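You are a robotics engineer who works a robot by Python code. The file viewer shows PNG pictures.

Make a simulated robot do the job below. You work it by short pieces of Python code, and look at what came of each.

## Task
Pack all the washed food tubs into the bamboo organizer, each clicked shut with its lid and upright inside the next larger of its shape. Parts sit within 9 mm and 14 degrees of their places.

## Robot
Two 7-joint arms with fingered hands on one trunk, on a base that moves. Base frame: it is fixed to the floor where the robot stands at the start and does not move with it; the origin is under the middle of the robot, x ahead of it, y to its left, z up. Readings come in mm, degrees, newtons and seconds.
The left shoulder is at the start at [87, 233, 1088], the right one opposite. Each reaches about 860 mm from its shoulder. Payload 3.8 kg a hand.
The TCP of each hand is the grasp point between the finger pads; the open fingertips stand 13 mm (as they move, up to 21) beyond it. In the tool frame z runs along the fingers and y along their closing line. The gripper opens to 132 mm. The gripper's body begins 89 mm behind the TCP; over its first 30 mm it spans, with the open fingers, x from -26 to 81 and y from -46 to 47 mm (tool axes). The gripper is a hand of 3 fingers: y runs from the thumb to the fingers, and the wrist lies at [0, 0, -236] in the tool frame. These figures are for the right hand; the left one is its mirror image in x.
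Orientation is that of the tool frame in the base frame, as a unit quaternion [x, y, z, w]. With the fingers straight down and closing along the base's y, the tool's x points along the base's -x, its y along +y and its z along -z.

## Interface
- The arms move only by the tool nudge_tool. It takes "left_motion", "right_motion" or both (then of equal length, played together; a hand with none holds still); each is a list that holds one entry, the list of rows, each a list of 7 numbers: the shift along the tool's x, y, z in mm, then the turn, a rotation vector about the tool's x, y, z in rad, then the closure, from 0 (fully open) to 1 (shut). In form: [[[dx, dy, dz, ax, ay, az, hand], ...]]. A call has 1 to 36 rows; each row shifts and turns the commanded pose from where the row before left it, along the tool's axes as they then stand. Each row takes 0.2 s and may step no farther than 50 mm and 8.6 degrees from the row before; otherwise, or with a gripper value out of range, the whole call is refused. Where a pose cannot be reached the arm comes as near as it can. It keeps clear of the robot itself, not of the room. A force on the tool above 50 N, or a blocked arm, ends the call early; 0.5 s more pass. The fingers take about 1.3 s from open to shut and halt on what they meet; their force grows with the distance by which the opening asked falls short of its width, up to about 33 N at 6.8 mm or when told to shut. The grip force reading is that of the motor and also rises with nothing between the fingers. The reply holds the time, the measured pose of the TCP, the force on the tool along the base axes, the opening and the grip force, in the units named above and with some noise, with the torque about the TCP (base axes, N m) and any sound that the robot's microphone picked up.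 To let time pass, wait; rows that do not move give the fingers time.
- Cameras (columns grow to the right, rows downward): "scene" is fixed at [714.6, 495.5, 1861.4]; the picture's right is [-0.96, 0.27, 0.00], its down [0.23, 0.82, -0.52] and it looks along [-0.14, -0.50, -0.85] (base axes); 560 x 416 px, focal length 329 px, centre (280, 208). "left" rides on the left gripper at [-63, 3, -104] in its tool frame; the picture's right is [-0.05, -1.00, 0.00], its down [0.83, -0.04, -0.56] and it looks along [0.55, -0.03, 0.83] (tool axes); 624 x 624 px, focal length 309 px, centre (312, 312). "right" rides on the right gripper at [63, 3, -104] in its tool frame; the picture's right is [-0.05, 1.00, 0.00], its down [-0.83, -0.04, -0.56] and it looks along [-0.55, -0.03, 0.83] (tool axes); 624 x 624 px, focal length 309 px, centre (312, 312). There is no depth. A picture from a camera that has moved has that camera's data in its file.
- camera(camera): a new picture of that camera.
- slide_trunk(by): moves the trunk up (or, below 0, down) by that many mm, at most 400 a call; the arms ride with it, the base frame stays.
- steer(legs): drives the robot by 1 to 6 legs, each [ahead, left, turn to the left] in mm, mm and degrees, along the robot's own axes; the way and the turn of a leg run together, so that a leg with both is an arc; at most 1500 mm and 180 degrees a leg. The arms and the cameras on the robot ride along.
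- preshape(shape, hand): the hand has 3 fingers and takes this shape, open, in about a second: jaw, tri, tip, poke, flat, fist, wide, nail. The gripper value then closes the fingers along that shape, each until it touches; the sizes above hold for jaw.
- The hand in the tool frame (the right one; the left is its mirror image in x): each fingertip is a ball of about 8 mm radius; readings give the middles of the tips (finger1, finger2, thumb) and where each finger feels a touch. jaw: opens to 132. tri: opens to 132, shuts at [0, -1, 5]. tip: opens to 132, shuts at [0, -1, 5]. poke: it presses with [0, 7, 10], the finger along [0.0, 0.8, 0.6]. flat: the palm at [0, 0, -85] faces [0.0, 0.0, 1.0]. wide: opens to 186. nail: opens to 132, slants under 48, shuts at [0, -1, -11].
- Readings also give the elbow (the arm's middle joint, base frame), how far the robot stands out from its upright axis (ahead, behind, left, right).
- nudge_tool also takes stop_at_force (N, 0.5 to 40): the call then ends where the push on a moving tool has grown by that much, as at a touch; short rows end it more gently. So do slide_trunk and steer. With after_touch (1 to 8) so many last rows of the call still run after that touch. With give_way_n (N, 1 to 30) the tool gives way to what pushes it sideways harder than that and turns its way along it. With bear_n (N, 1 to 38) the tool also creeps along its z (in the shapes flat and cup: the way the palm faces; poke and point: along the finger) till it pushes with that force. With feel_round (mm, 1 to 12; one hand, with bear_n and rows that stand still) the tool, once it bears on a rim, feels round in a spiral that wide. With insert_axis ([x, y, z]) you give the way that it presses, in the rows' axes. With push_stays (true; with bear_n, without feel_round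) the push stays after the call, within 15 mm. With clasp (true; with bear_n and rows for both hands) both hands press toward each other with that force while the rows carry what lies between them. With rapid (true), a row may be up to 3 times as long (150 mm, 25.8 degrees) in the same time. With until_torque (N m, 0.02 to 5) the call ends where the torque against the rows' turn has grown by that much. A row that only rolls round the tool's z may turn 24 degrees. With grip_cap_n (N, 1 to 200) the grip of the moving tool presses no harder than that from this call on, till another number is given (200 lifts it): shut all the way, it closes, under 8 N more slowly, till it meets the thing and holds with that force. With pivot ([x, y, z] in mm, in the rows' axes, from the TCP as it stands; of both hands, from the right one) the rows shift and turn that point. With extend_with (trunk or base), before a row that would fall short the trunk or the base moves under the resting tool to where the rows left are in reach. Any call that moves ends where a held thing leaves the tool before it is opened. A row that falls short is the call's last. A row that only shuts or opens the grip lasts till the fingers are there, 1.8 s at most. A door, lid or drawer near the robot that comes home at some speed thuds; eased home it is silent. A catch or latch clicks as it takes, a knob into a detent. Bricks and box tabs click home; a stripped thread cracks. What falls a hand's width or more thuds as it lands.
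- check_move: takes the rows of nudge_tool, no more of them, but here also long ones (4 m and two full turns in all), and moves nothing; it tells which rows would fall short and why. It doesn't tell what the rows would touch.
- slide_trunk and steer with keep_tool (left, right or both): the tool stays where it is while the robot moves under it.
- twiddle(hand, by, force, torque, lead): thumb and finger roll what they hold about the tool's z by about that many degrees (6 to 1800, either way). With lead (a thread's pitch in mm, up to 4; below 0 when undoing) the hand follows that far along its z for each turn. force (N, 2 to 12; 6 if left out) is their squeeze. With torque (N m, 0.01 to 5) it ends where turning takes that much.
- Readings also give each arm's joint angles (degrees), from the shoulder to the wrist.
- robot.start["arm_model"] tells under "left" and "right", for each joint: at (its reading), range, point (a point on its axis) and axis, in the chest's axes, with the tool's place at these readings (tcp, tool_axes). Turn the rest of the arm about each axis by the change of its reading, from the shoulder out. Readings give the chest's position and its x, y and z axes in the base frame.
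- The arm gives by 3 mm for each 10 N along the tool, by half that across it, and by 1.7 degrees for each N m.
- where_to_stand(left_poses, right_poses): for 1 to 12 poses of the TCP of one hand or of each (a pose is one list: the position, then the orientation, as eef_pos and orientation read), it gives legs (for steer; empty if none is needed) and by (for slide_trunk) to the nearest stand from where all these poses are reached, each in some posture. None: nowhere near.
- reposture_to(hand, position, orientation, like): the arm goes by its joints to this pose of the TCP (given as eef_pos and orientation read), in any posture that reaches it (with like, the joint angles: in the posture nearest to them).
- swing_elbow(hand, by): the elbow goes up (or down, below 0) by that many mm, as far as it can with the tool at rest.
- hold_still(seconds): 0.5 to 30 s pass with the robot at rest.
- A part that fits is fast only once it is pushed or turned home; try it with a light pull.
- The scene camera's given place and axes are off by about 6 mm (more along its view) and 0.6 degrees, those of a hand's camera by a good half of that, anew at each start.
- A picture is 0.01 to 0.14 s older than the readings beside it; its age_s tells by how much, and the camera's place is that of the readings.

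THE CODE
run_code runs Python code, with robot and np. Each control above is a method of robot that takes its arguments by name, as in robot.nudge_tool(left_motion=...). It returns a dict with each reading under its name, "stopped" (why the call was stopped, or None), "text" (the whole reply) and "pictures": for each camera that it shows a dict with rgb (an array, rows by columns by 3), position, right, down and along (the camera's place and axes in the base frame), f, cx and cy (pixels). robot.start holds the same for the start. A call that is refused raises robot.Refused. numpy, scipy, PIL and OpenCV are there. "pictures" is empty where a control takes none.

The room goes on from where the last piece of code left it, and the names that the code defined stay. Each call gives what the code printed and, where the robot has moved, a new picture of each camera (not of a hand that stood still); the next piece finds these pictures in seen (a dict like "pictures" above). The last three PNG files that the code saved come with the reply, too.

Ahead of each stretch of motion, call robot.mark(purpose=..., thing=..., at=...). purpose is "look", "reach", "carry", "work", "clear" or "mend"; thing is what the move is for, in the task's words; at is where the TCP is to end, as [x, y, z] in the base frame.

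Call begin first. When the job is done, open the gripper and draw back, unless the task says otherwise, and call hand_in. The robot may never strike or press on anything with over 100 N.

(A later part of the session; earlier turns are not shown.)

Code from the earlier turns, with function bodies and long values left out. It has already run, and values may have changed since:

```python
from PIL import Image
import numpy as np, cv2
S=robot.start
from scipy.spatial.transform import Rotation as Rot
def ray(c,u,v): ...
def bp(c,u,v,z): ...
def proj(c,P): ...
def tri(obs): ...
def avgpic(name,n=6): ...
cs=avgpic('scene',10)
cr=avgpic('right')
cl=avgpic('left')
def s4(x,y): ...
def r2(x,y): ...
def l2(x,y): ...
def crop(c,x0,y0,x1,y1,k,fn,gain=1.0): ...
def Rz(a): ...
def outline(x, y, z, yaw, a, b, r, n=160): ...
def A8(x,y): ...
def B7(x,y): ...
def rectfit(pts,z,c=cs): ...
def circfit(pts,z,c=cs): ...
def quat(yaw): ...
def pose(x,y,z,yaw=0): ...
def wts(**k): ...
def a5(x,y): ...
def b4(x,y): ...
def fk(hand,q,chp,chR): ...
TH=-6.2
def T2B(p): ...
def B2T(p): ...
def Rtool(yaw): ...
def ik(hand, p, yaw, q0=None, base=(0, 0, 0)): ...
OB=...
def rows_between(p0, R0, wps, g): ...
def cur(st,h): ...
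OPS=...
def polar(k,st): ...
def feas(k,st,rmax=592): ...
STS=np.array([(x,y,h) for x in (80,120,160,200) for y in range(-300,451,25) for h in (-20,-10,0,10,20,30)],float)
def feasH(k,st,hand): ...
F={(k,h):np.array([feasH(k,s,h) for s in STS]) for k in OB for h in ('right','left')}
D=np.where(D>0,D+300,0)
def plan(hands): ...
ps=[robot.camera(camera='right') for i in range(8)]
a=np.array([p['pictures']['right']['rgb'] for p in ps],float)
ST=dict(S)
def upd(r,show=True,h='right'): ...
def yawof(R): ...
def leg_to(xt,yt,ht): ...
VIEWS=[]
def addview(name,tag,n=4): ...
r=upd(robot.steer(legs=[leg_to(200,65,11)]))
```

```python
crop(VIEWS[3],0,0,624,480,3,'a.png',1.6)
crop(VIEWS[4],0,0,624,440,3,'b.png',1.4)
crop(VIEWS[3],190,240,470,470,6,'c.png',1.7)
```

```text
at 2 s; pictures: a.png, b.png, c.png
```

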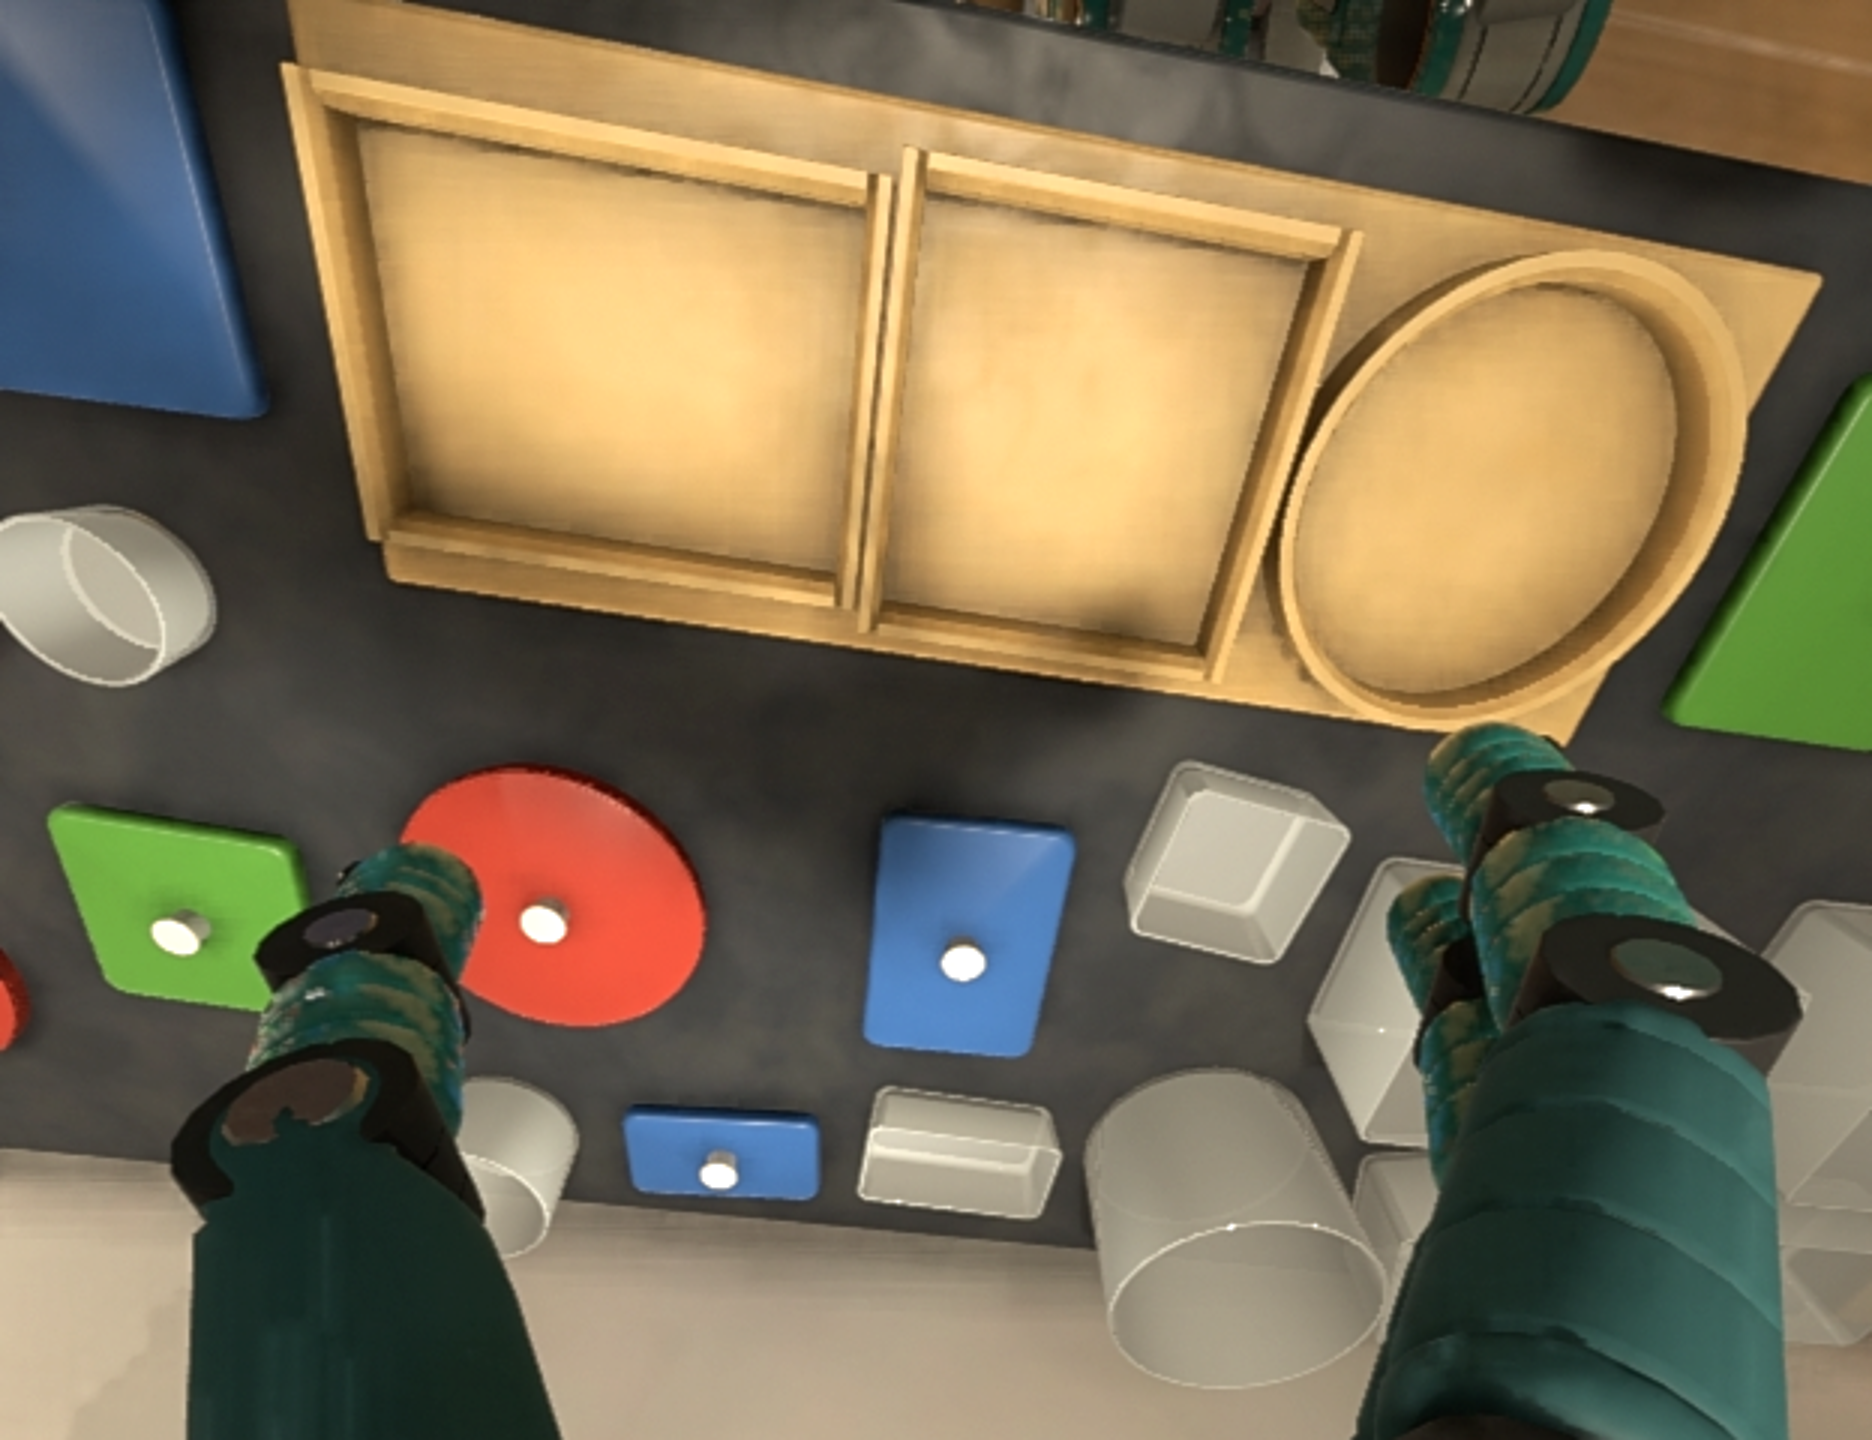

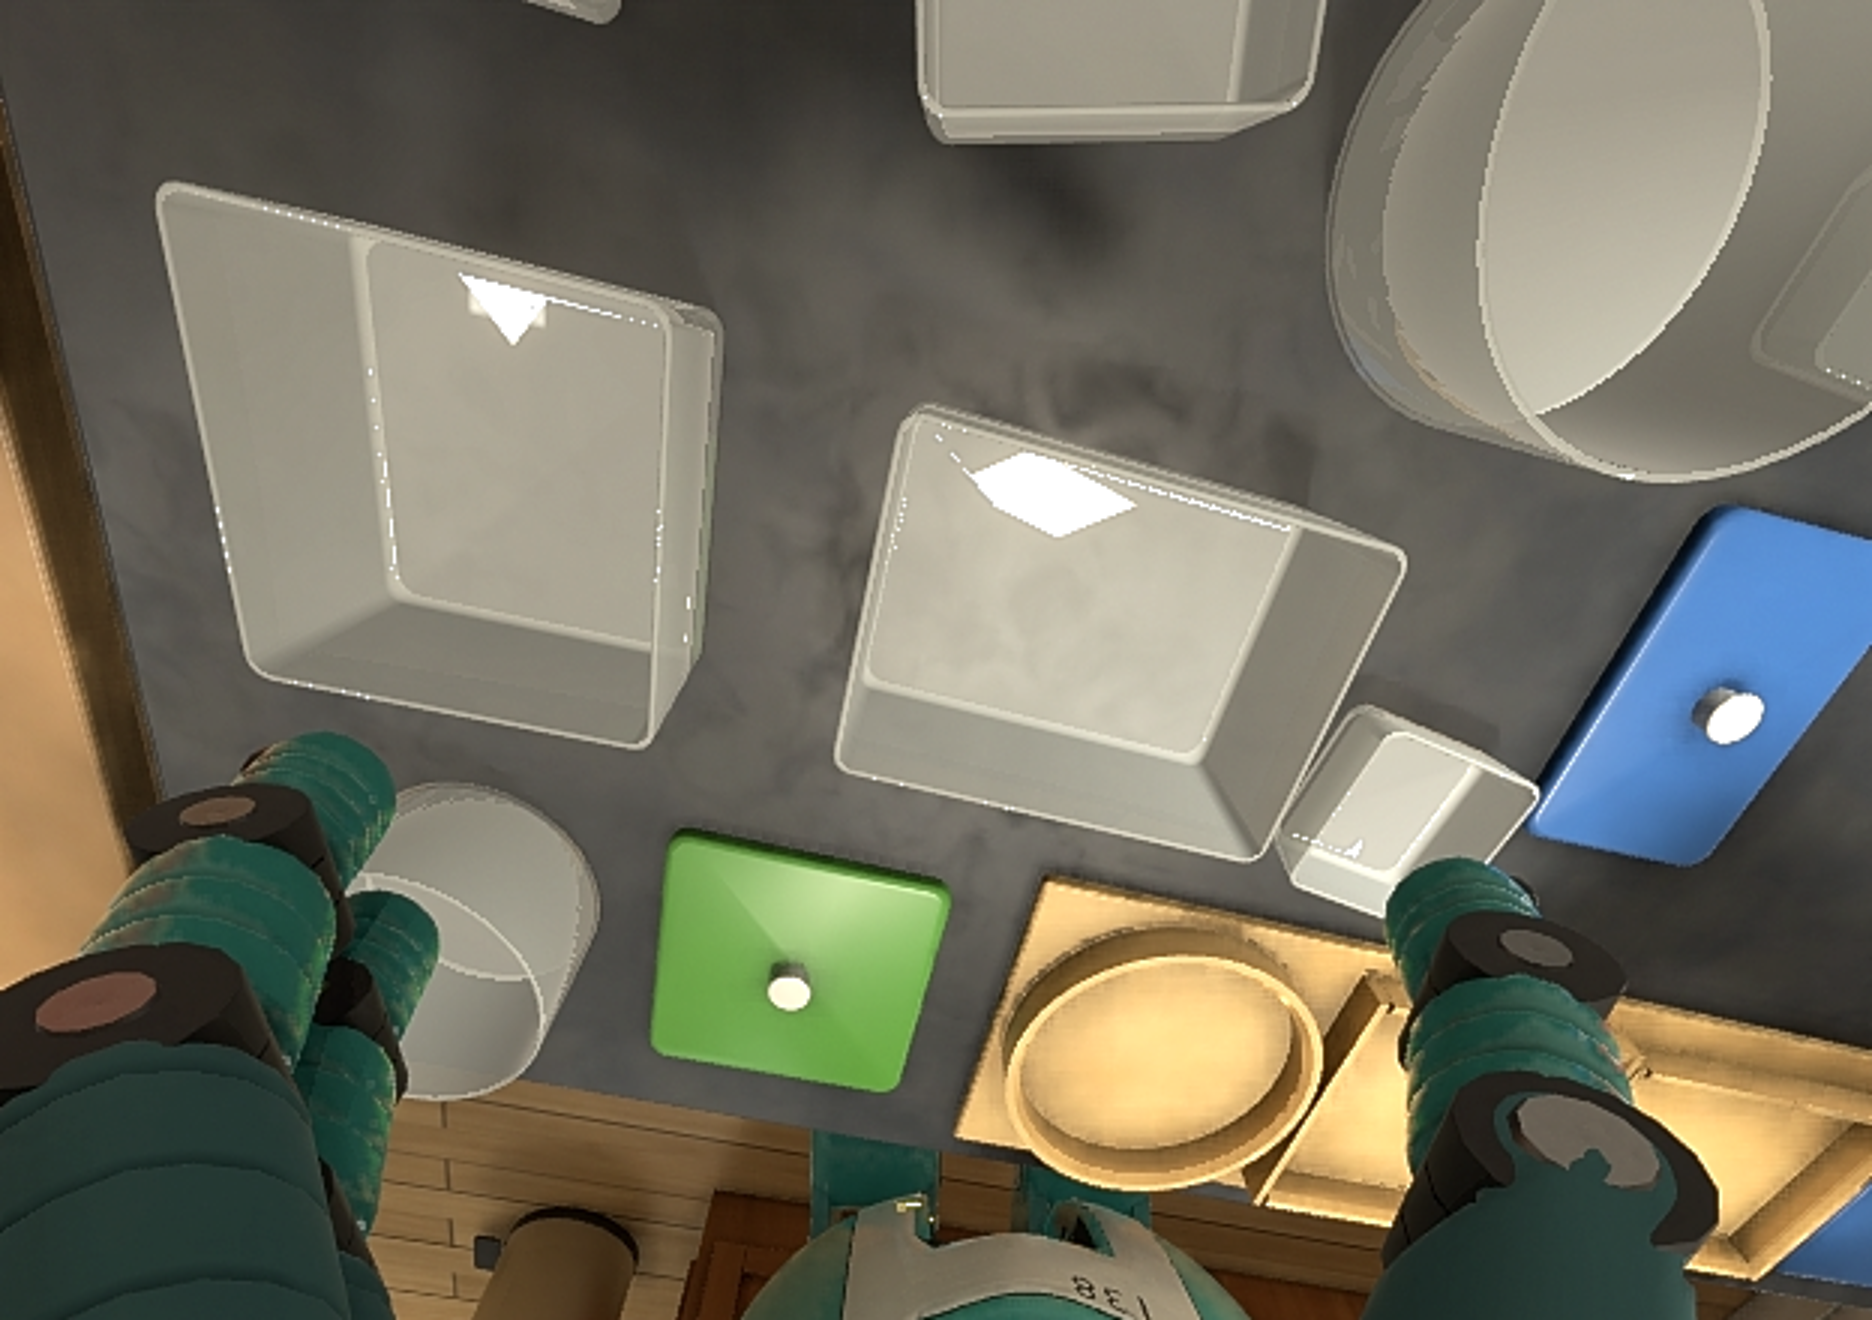

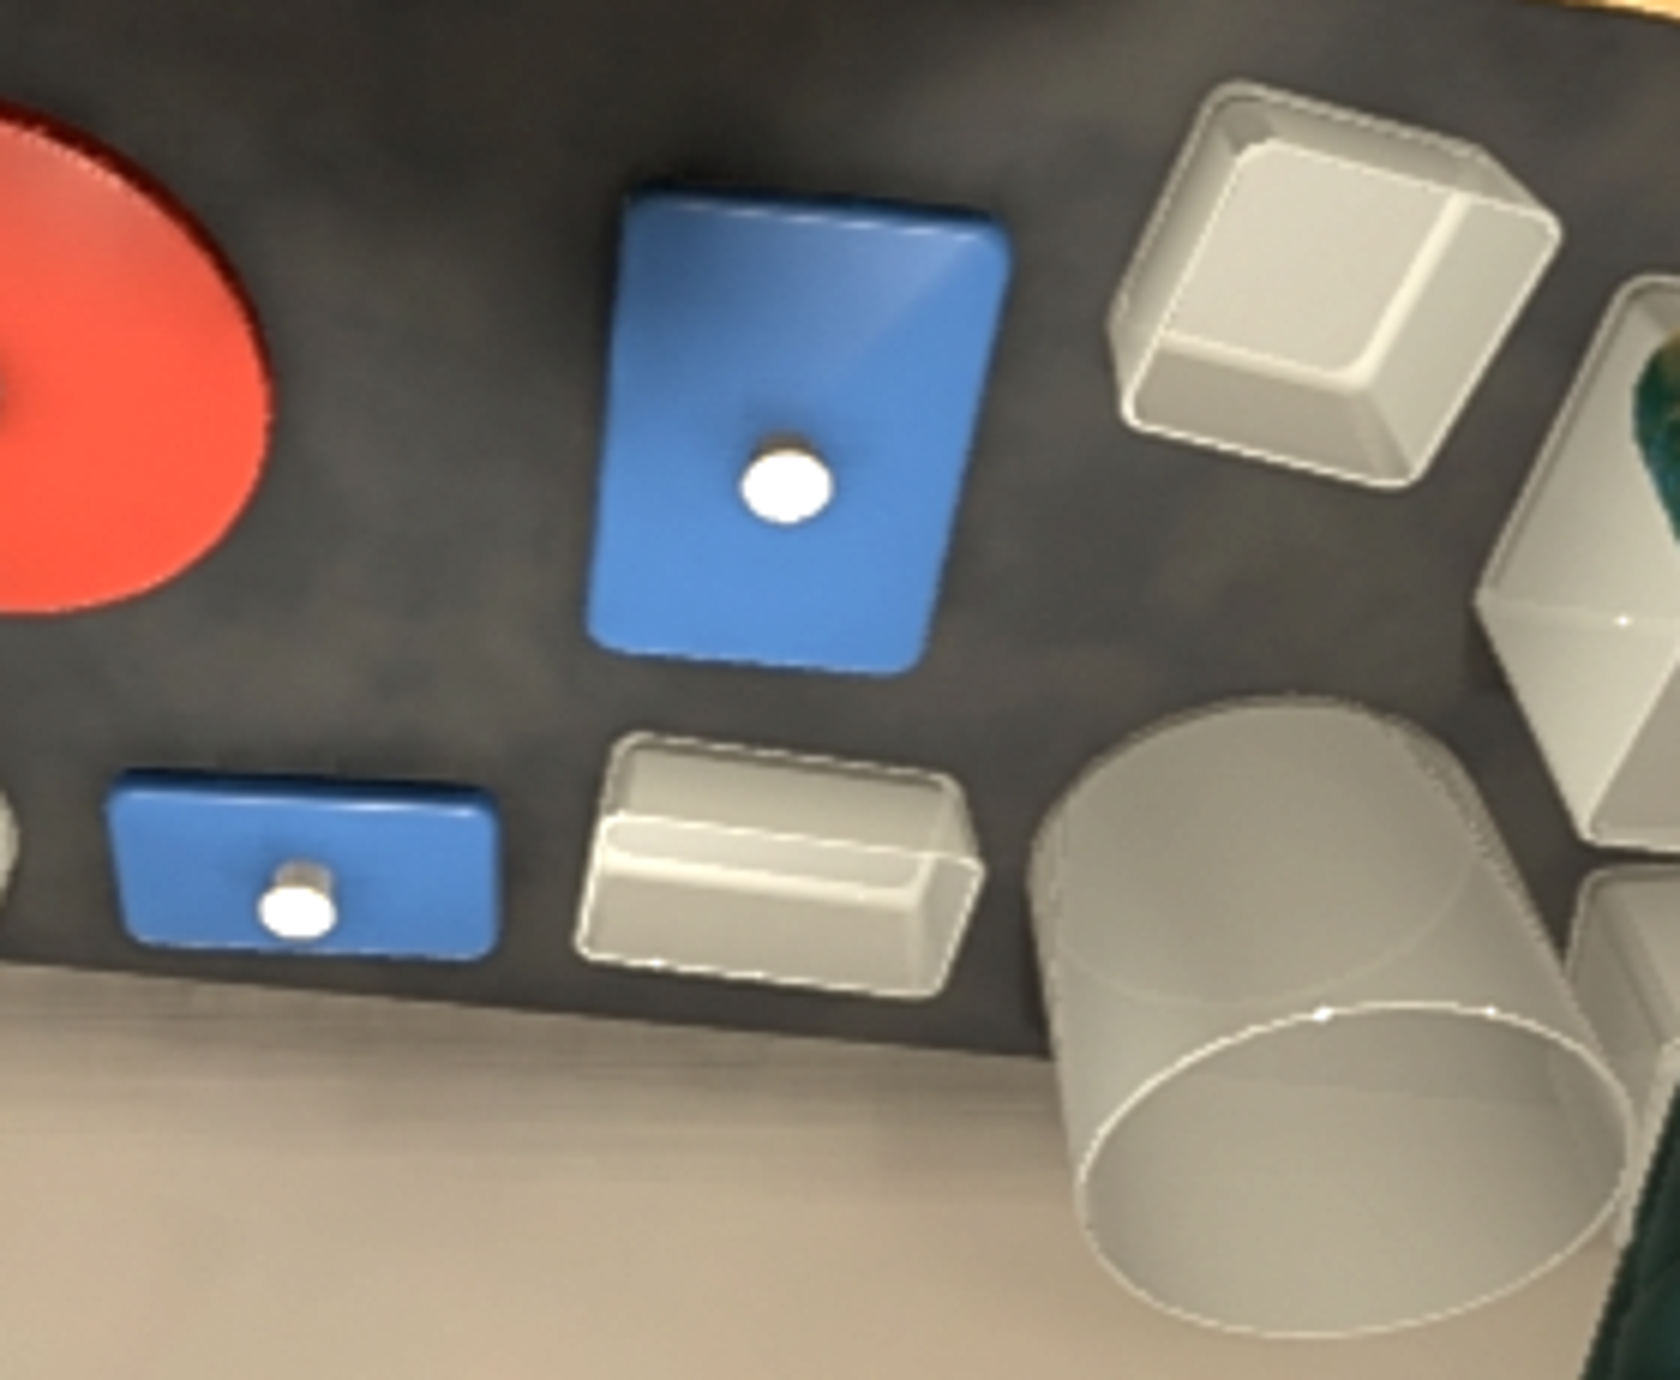

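```python
from scipy.ndimage import map_coordinates, gaussian_filter
P={};PRI={}
def setp(k,v,s=None):
    P[k]=np.array(v,float)
    if s is not None: PRI[k]=(np.array(v,float),np.array(s,float)*np.ones(len(v)))
setp('cal_scene',[0]*6,[5,5,10,.6,.6,.6]);setp('cal_right',[0]*6,[3,3,4,.35,.35,.35]);setp('cal_left',[0]*6,[3,3,4,.35,.35,.35])
def vcam(i,Q=None):
    Q=Q or P;v=VIEWS[i];c=Q['cal_'+v['name']].copy()
    if 'v%d'%i in Q: c=c+Q['v%d'%i]
    R=np.array([v['right'],v['down'],v['along']]).T
    R2=R@Rot.from_rotvec(np.radians(c[3:])).as_matrix()
    return dict(position=v['position']+R@c[:3],right=R2[:,0],down=R2[:,1],along=R2[:,2],f=v['f'],cx=v['cx'],cy=v['cy'])
def samp(img,uv):
    return map_coordinates(img,[uv[...,1]-.5,uv[...,0]-.5],order=1,mode='nearest')
def prep(i):
    v=VIEWS[i]
    if 'g' not in v:
        a=v['rgb'].astype(float);v['g']=gaussian_filter(a.mean(2),0.5);v['ch']=[gaussian_filter(a[...,k],0.5) for k in range(3)]
    return v
def knob_px(i,uv0,rad):
    v=prep(i);a=v['rgb'].astype(float).min(2)
    c=np.array(uv0,float)
    yy,xx=np.mgrid[:a.shape[0],:a.shape[1]]+.5
    for it in range(4):
        m=(xx-c[0])**2+(yy-c[1])**2<(rad*(2.2 if it==0 else 1.6))**2
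        top=np.percentile(a[m],97)
        w=np.clip((a-.72*top)/(.2*top),0,1)*m
        c=np.array([(w*xx).sum(),(w*yy).sum()])/w.sum()
    return c,w.sum(),top
PTS=[] # (view, fn(Q)->3d, uv, sigma, label)
def addpt(i,key,uv,s): PTS.append((i,key,np.array(uv,float),s))
for k in OB:
    if k[0]=='L': setp('K'+k,[*OB[k],840],[50,50,20])
vis={0:[k for k in OB if k[0]=='L'],1:['Lrs','Lrl','Lbm','Lbs'],2:['Lql'],3:['Lqm','Lrl','Lbm','Lbs'],4:['Lql','Lbm']}
for i,ks in vis.items():
    for k in ks:
        c=vcam(i);X=P['K'+k];uv=proj(c,X);rad=9*c['f']/((X-c['position'])@c['along'])
        u,ar,top=knob_px(i,uv,rad);print(i,k,u,u-uv,round(ar,1),top);addpt(i,'K'+k,u,.25)
# organizer corners (top of base plate), wall corners
setp('o_nl',[424,105,826],[50]*3);setp('o_fl',[577,91,826],[50]*3);setp('o_nr',[380,-340,826],[50]*3);setp('o_fr',[530,-350,826],[50]*3)
addpt(2,'o_nl',(556/2,510/2),.7);addpt(2,'o_fl',(591/2,191/2),.7);addpt(1,'o_nl',(1160/2,560/2),.7);addpt(1,'o_nr',(445/2,521/2),.7)
addpt(3,'o_nl',(1822/3,276/3),.7);addpt(3,'o_fr',(388/3,578/3),.7);addpt(4,'o_nl',(955/3,1135/3),.7);addpt(4,'o_fl',(1046/3,877/3),.7)
addpt(0,'o_nl',B7(1142,363),.4);addpt(0,'o_fl',B7(822,420),.4);addpt(0,'o_fr',A8(776,524),.4)
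CUR=[] # curve observations: dict(view,fn,idx,uv,n,s)
def resid(Q,pts,cur,cache=None):
    out=[];cams={}
    def cm(i):
        if i not in cams: cams[i]=vcam(i,Q)
        return cams[i]
    for i,key,uv,s in pts: out.append((proj(cm(i),Q[key] if isinstance(key,str) else key(Q))-uv)/s)
    for o in cur:
        X=o['fn'](Q,cm(o['view']))[0][o['idx']]
        out.append(((proj(cm(o['view']),X)-o['uv'])*o['n']).sum(1)/o['s'])
    return out
def solve(free,pts=None,cur=None,nfev=15,cov=False):
    pts=PTS if pts is None else pts;cur=CUR if cur is None else cur
    sz=[len(P[k]) for k in free];off=np.r_[0,np.cumsum(sz)]
    def unp(x):
        Q=dict(P)
        for j,k in enumerate(free): Q[k]=x[off[j]:off[j+1]]
        return Q
    x=np.concatenate([P[k] for k in free])
    x0=np.concatenate([PRI[k][0] if k in PRI else P[k] for k in free]);w0=np.concatenate([1/PRI[k][1] if k in PRI else np.ones(len(P[k]))/100 for k in free])
    def deps(ob):
        i,keys=(ob[0],[ob[1]] if isinstance(ob[1],str) else ob[1].keys) if isinstance(ob,tuple) else (ob['view'],ob['keys'])
        return set(keys)|{'cal_'+VIEWS[i]['name'],'v%d'%i}
    obs=list(pts)+list(cur);dp=[deps(o) for o in obs]
    act=[j for j in range(len(obs)) if dp[j]&set(free)];obs=[obs[j] for j in act];dp=[dp[j] for j in act]
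    def rs(Q,js):
        return resid(Q,[obs[j] for j in js if isinstance(obs[j],tuple)],[obs[j] for j in js if not isinstance(obs[j],tuple)])
    for it in range(nfev):
        r0=rs(unp(x),range(len(obs)));ro=np.r_[0,np.cumsum([len(a) for a in r0])];r=np.concatenate(r0)
        J=np.zeros((len(r),len(x)))
        for jk,k in enumerate(free):
            js=[j for j in range(len(obs)) if k in dp[j]]
            if not js: continue
            for a in range(off[jk],off[jk+1]):
                if w0[a]>500: continue
                y=x.copy();y[a]+=1e-3
                for j,rr in zip(js,rs(unp(y),js)): J[ro[j]:ro[j+1],a]=(rr-r0[j])/1e-3
        sc=np.concatenate([np.full(len(a),2. if isinstance(o,tuple) else o.get('rob',.6)/o['s']) for a,o in zip(r0,obs)])
        for inner in range(6):
            rr=r+(J@dx if inner else 0)
            w=1/(1+(rr/sc)**2) if (it or inner) else 1/np.sqrt(1+(rr/sc)**2)
            H=J.T@(J*w[:,None])+np.diag(w0**2);dx=-np.linalg.solve(H,J.T@(w*r)+w0**2*(x-x0))
        x=x+dx
        if abs(dx).max()<.02: break
    P.update(unp(x))
    sd=np.sqrt(np.diag(np.linalg.inv(H)));return {k:sd[off[j]:off[j+1]] for j,k in enumerate(free)}
free=[k for k in P]
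sd=solve(free)
for k in free: print(k,P[k],sd[k])
for p_,r_ in zip(PTS,resid(P,PTS,[])): print(p_[0],p_[1],r_*p_[3],end='; ')
```

```text
0 Lrx [253.24 122.13] [-0.08  0.47] 7.8 226.0
0 Lrs [263.34 105.03] [0.02 0.46] 6.5 231.63
0 Lrm [207.78 114.  ] [-0.08  0.46] 7.0 228.21
0 Lrl [233.6  167.58] [-0.35  0.41] 12.2 245.74
0 Lqs [234.46 109.5 ] [-0.09  0.63] 9.2 212.52
0 Lqm [222.69 138.45] [0.03 0.58] 10.3 226.56
0 Lql [316.64 282.58] [-0.09  0.08] 22.1 191.2
0 Lbs [195.47 189.9 ] [0.07 0.4 ] 15.1 255.0
0 Lbm [240.35 207.67] [0.06 0.58] 17.3 255.0
0 Lbl [285.85 130.61] [-0.05  0.19] 9.7 242.89
1 Lrs [ 27.31 336.98] [0.31 2.26] 101.3 163.0
1 Lrl [264.34 420.73] [-4.05  2.82] 52.5 175.0
1 Lbm [371.13 422.86] [-5.27  3.18] 48.6 194.0
1 Lbs [305.37 469.62] [-5.58  1.59] 36.1 187.23
2 Lql [186.1  170.25] [-2.24 -5.49] 283.5 172.0
3 Lqm [ 58.37 312.53] [-3.84  4.2 ] 118.6 155.0
3 Lrl [181.08 308.47] [-4.13  6.  ] 121.6 165.0
3 Lbm [321.14 321.23] [-6.12  5.85] 112.8 175.26
3 Lbs [239.5  392.11] [-6.56  3.31] 70.6 175.0
4 Lql [263.32 331.01] [-0.05 -2.74] 109.3 174.0
4 Lbm [578.66 239.44] [ 6.05 -4.88] 160.2 232.0
cal_scene [ 0.8  -3.37 -6.91 -0.14 -0.43  0.76] [4.35 3.92 3.69 0.2  0.22 0.17]
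cal_right [ 2.6  -1.2  -3.33  0.11  0.05  0.06] [2.36 2.33 2.55 0.15 0.21 0.15]
cal_left [ 1.36 -3.39 -0.36  0.11 -0.04  0.18] [2.36 2.29 2.43 0.26 0.25 0.17]
KLrx [ 542.26 -558.8   840.32] [ 4.49 19.42 18.48]
KLrs [ 472.5  -651.84  836.84] [3.24 4.18 3.91]
KLrm [ 723.43 -665.57  841.2 ] [ 3.44 21.14 18.24]
KLrl [ 676.22 -340.15  837.88] [2.69 2.98 3.  ]
KLqs [ 604.03 -659.46  840.54] [ 3.94 21.01 18.25]
KLqm [ 687.88 -507.82  837.27] [3.11 4.08 3.93]
KLql [517.33 195.72 838.79] [2.28 2.35 2.8 ]
KLbs [ 838.04 -278.5   836.93] [2.81 3.02 3.16]
KLbm [ 692.   -151.77  838.05] [2.44 2.69 2.74]
KLbl [ 421.13 -469.65  840.01] [ 6.19 17.92 18.63]
o_nl [426.73 106.69 828.05] [2.26 2.42 2.96]
o_fl [583.78  89.03 824.31] [2.42 2.48 3.08]
o_nr [ 374.67 -352.06  827.72] [19.1  14.87 43.93]
o_fr [ 531.34 -371.49  826.61] [2.85 4.04 5.33]
0 KLrx [0. 0.]; 0 KLrs [0.03 0.27]; 0 KLrm [0. 0.]; 0 KLrl [0.05 0.09]; 0 KLqs [0. 0.]; 0 KLqm [-0.03 -0.19]; 0 KLql [0.24 0.02]; 0 KLbs [-0.01 -0.06]; 0 KLbm [-0.2  -0.16]; 0 KLbl [0. 0.]; 1 KLrs [-0.05  0.03]; 1 KLrl [-0.08  0.06]; 1 KLbm [ 0.07 -0.15]; 1 KLbs [-0.18  0.07]; 2 KLql [ 0.02 -0.08]; 3 KLqm [ 0.04 -0.02]; 3 KLrl [ 0.03 -0.03]; 3 KLbm [-0.04  0.11]; 3 KLbs [ 0.17 -0.05]; 4 KLql [0.01 0.04]; 4 KLbm [-0.03  0.04]; 2 o_nl [-0.19 -0.26]; 2 o_fl [-0.32  0.12]; 1 o_nl [-0.01 -0.04]; 1 o_nr [0. 0.]; 3 o_nl [ 0.08 -0.21]; 3 o_fr [0.   0.01]; 4 o_nl [0.44 0.15]; 4 o_fl [ 0.49 -0.11]; 0 o_nl [-0.17  0.11]; 0 o_fl [-0.03  0.01]; 0 o_fr [ 0.01 -0.  ];
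at 2 s; pictures: none, as the robot has not moved
```

```python
class Fn:
    def __init__(s,f,keys): s.f=f;s.keys=keys
    def __call__(s,*a): return s.f(*a)
def shp(Q,k):
    s=Q[k]
    if len(s)==1: return s[0],s[0],s[0]
    if len(s)==2: return s[0],s[0],s[1]
    return s[0],s[1],s[2]
def rimfn(k,sk=None):
    sk=sk or 'S'+k[:3]
    return Fn(lambda Q,c: outline(Q[k][0],Q[k][1],Q[k][3],Q[k][2],*shp(Q,sk)),[k,sk])
def knobfn(k): return Fn(lambda Q: np.array([Q[k][0],Q[k][1],Q['zk'][0]]),[k,'zk'])
def lidfn(k):
    def f(Q,c):
        X,N=outline(Q[k][0],Q[k][1],0,Q[k][2],*shp(Q,'S'+k))
        fac=((c['position']-X)*N).sum(1)>0
        X[:,2]=Q['zk'][0]-np.where(fac,Q['lz'][1],Q['lz'][0]);return X,N
    return Fn(f,[k,'S'+k,'zk','lz'])
setp('zk',[837.5],[10]);setp('lz',[14,20],[4,4])
LID={'Lrx':(0,[33]),'Lrs':(0,[45]),'Lrm':(0,[57]),'Lrl':(0,[68]),'Lqs':(7,[37,7]),'Lqm':(-9,[50,7]),'Lql':(-5.6,[61,7]),'Lbs':(-2,[30,52,7]),'Lbm':(86,[43,63,7]),'Lbl':(-4,[54,76,7])}
for k,(yw,s) in LID.items():
    setp(k,[*P['K'+k][:2],yw],[30,30,20 if k[1]!='r' else 1e-3]);setp('S'+k,s,[10]*len(s) if len(s)==1 else [10]*(len(s)-1)+[2])
PTS=[(i,(knobfn(key[1:]) if isinstance(key,str) and key[0]=='K' else key),uv,s) for i,key,uv,s in PTS]
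for k in list(P):
    if k[0]=='K': del P[k]
# tub rims: centre pixel in scene from rough fit, heights guessed
c0=vcam(0)
def init_t(k,px,h,yaw,s):
    X=np.mean([bp(c0,*p,817+h) for p in px],0);setp(k,[X[0],X[1],yaw,817+h],[30,30,20 if k[1]!='r' else 1e-3,20]);setp('S'+k,s,[10]*len(s) if len(s)==1 else [10]*(len(s)-1)+[2])
init_t('Trx',[A8(657,360),A8(768,355),A8(712,315),A8(712,400)],34,0,[29.5])
init_t('Trs',[A8(90,568),A8(268,545),A8(188,490),A8(170,622)],57,0,[41.5])
init_t('Trm',[B7(960,870),B7(1225,872),B7(1090,735),B7(1095,1007)],80,0,[53])
init_t('Trl',[B7(97,300),B7(388,280),B7(262,163),B7(215,420)],102,0,[64.5])
init_t('Tqs',[B7(720,126),B7(574,132),B7(576,255),B7(724,248)],38,-13,[34,6])
init_t('Tqm',[B7(297,503),B7(97,587),B7(160,780),B7(365,692)],58,9,[45.5,6])
init_t('Tql',[B7(762,710),B7(488,772),B7(533,1068),B7(822,1000)],80,-3.5,[57.5,6])
init_t('Tbm',[B7(375,895),B7(180,932),B7(195,1262),B7(402,1215)],58,-5,[39,60,6])
init_t('Tbl',[B7(680,285),B7(456,322),B7(495,632),B7(730,588)],80,-5.4,[51,73,6])
X=np.mean([bp(vcam(3),190+x/6,240+y/6,817+36) for x,y in [(600,815),(985,860),(940,998),(575,955)]],0)
setp('Tbs',[X[0],X[1],-10,853],[30,30,20,20]);setp('STbs',[27,48,6],[10,10,2])
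FN={k:(lidfn(k) if k[0]=='L' else rimfn(k)) for k in OB if k[0] in 'LT'}
def draw(i,fns,box,k,fn,gain=1.4,cur=None):
    v=VIEWS[i];x0,y0,x1,y1=box
    a=np.clip(v['rgb'].astype(float)*gain,0,255).astype(np.uint8)
    im=np.array(Image.fromarray(a).crop(box).resize(((x1-x0)*k,(y1-y0)*k),Image.BICUBIC));c=vcam(i)
    for f in fns:
        X=f(P,c)[0];X=X[(X-c['position'])@c['along']>20]
        for u in (proj(c,X)-[x0,y0])*k-.5:
            if abs(u).max()<5000: cv2.circle(im,(int(u[0]*8),int(u[1]*8)),10,(255,0,255),-1,cv2.LINE_AA,3)
    for o in (cur or []):
        if o['view']==i:
            for u in (o['uv']-[x0,y0])*k-.5: cv2.circle(im,(int(u[0]*8),int(u[1]*8)),8,(0,255,255),-1,cv2.LINE_AA,3)
    Image.fromarray(im).save(fn)
draw(0,FN.values(),(170,90,360,390),5,'a.png');draw(3,FN.values(),(0,0,624,480),3,'b.png');draw(4,FN.values(),(0,0,624,440),3,'c.png')
```

```text
at 2 s; pictures: a.png, b.png, c.png
```

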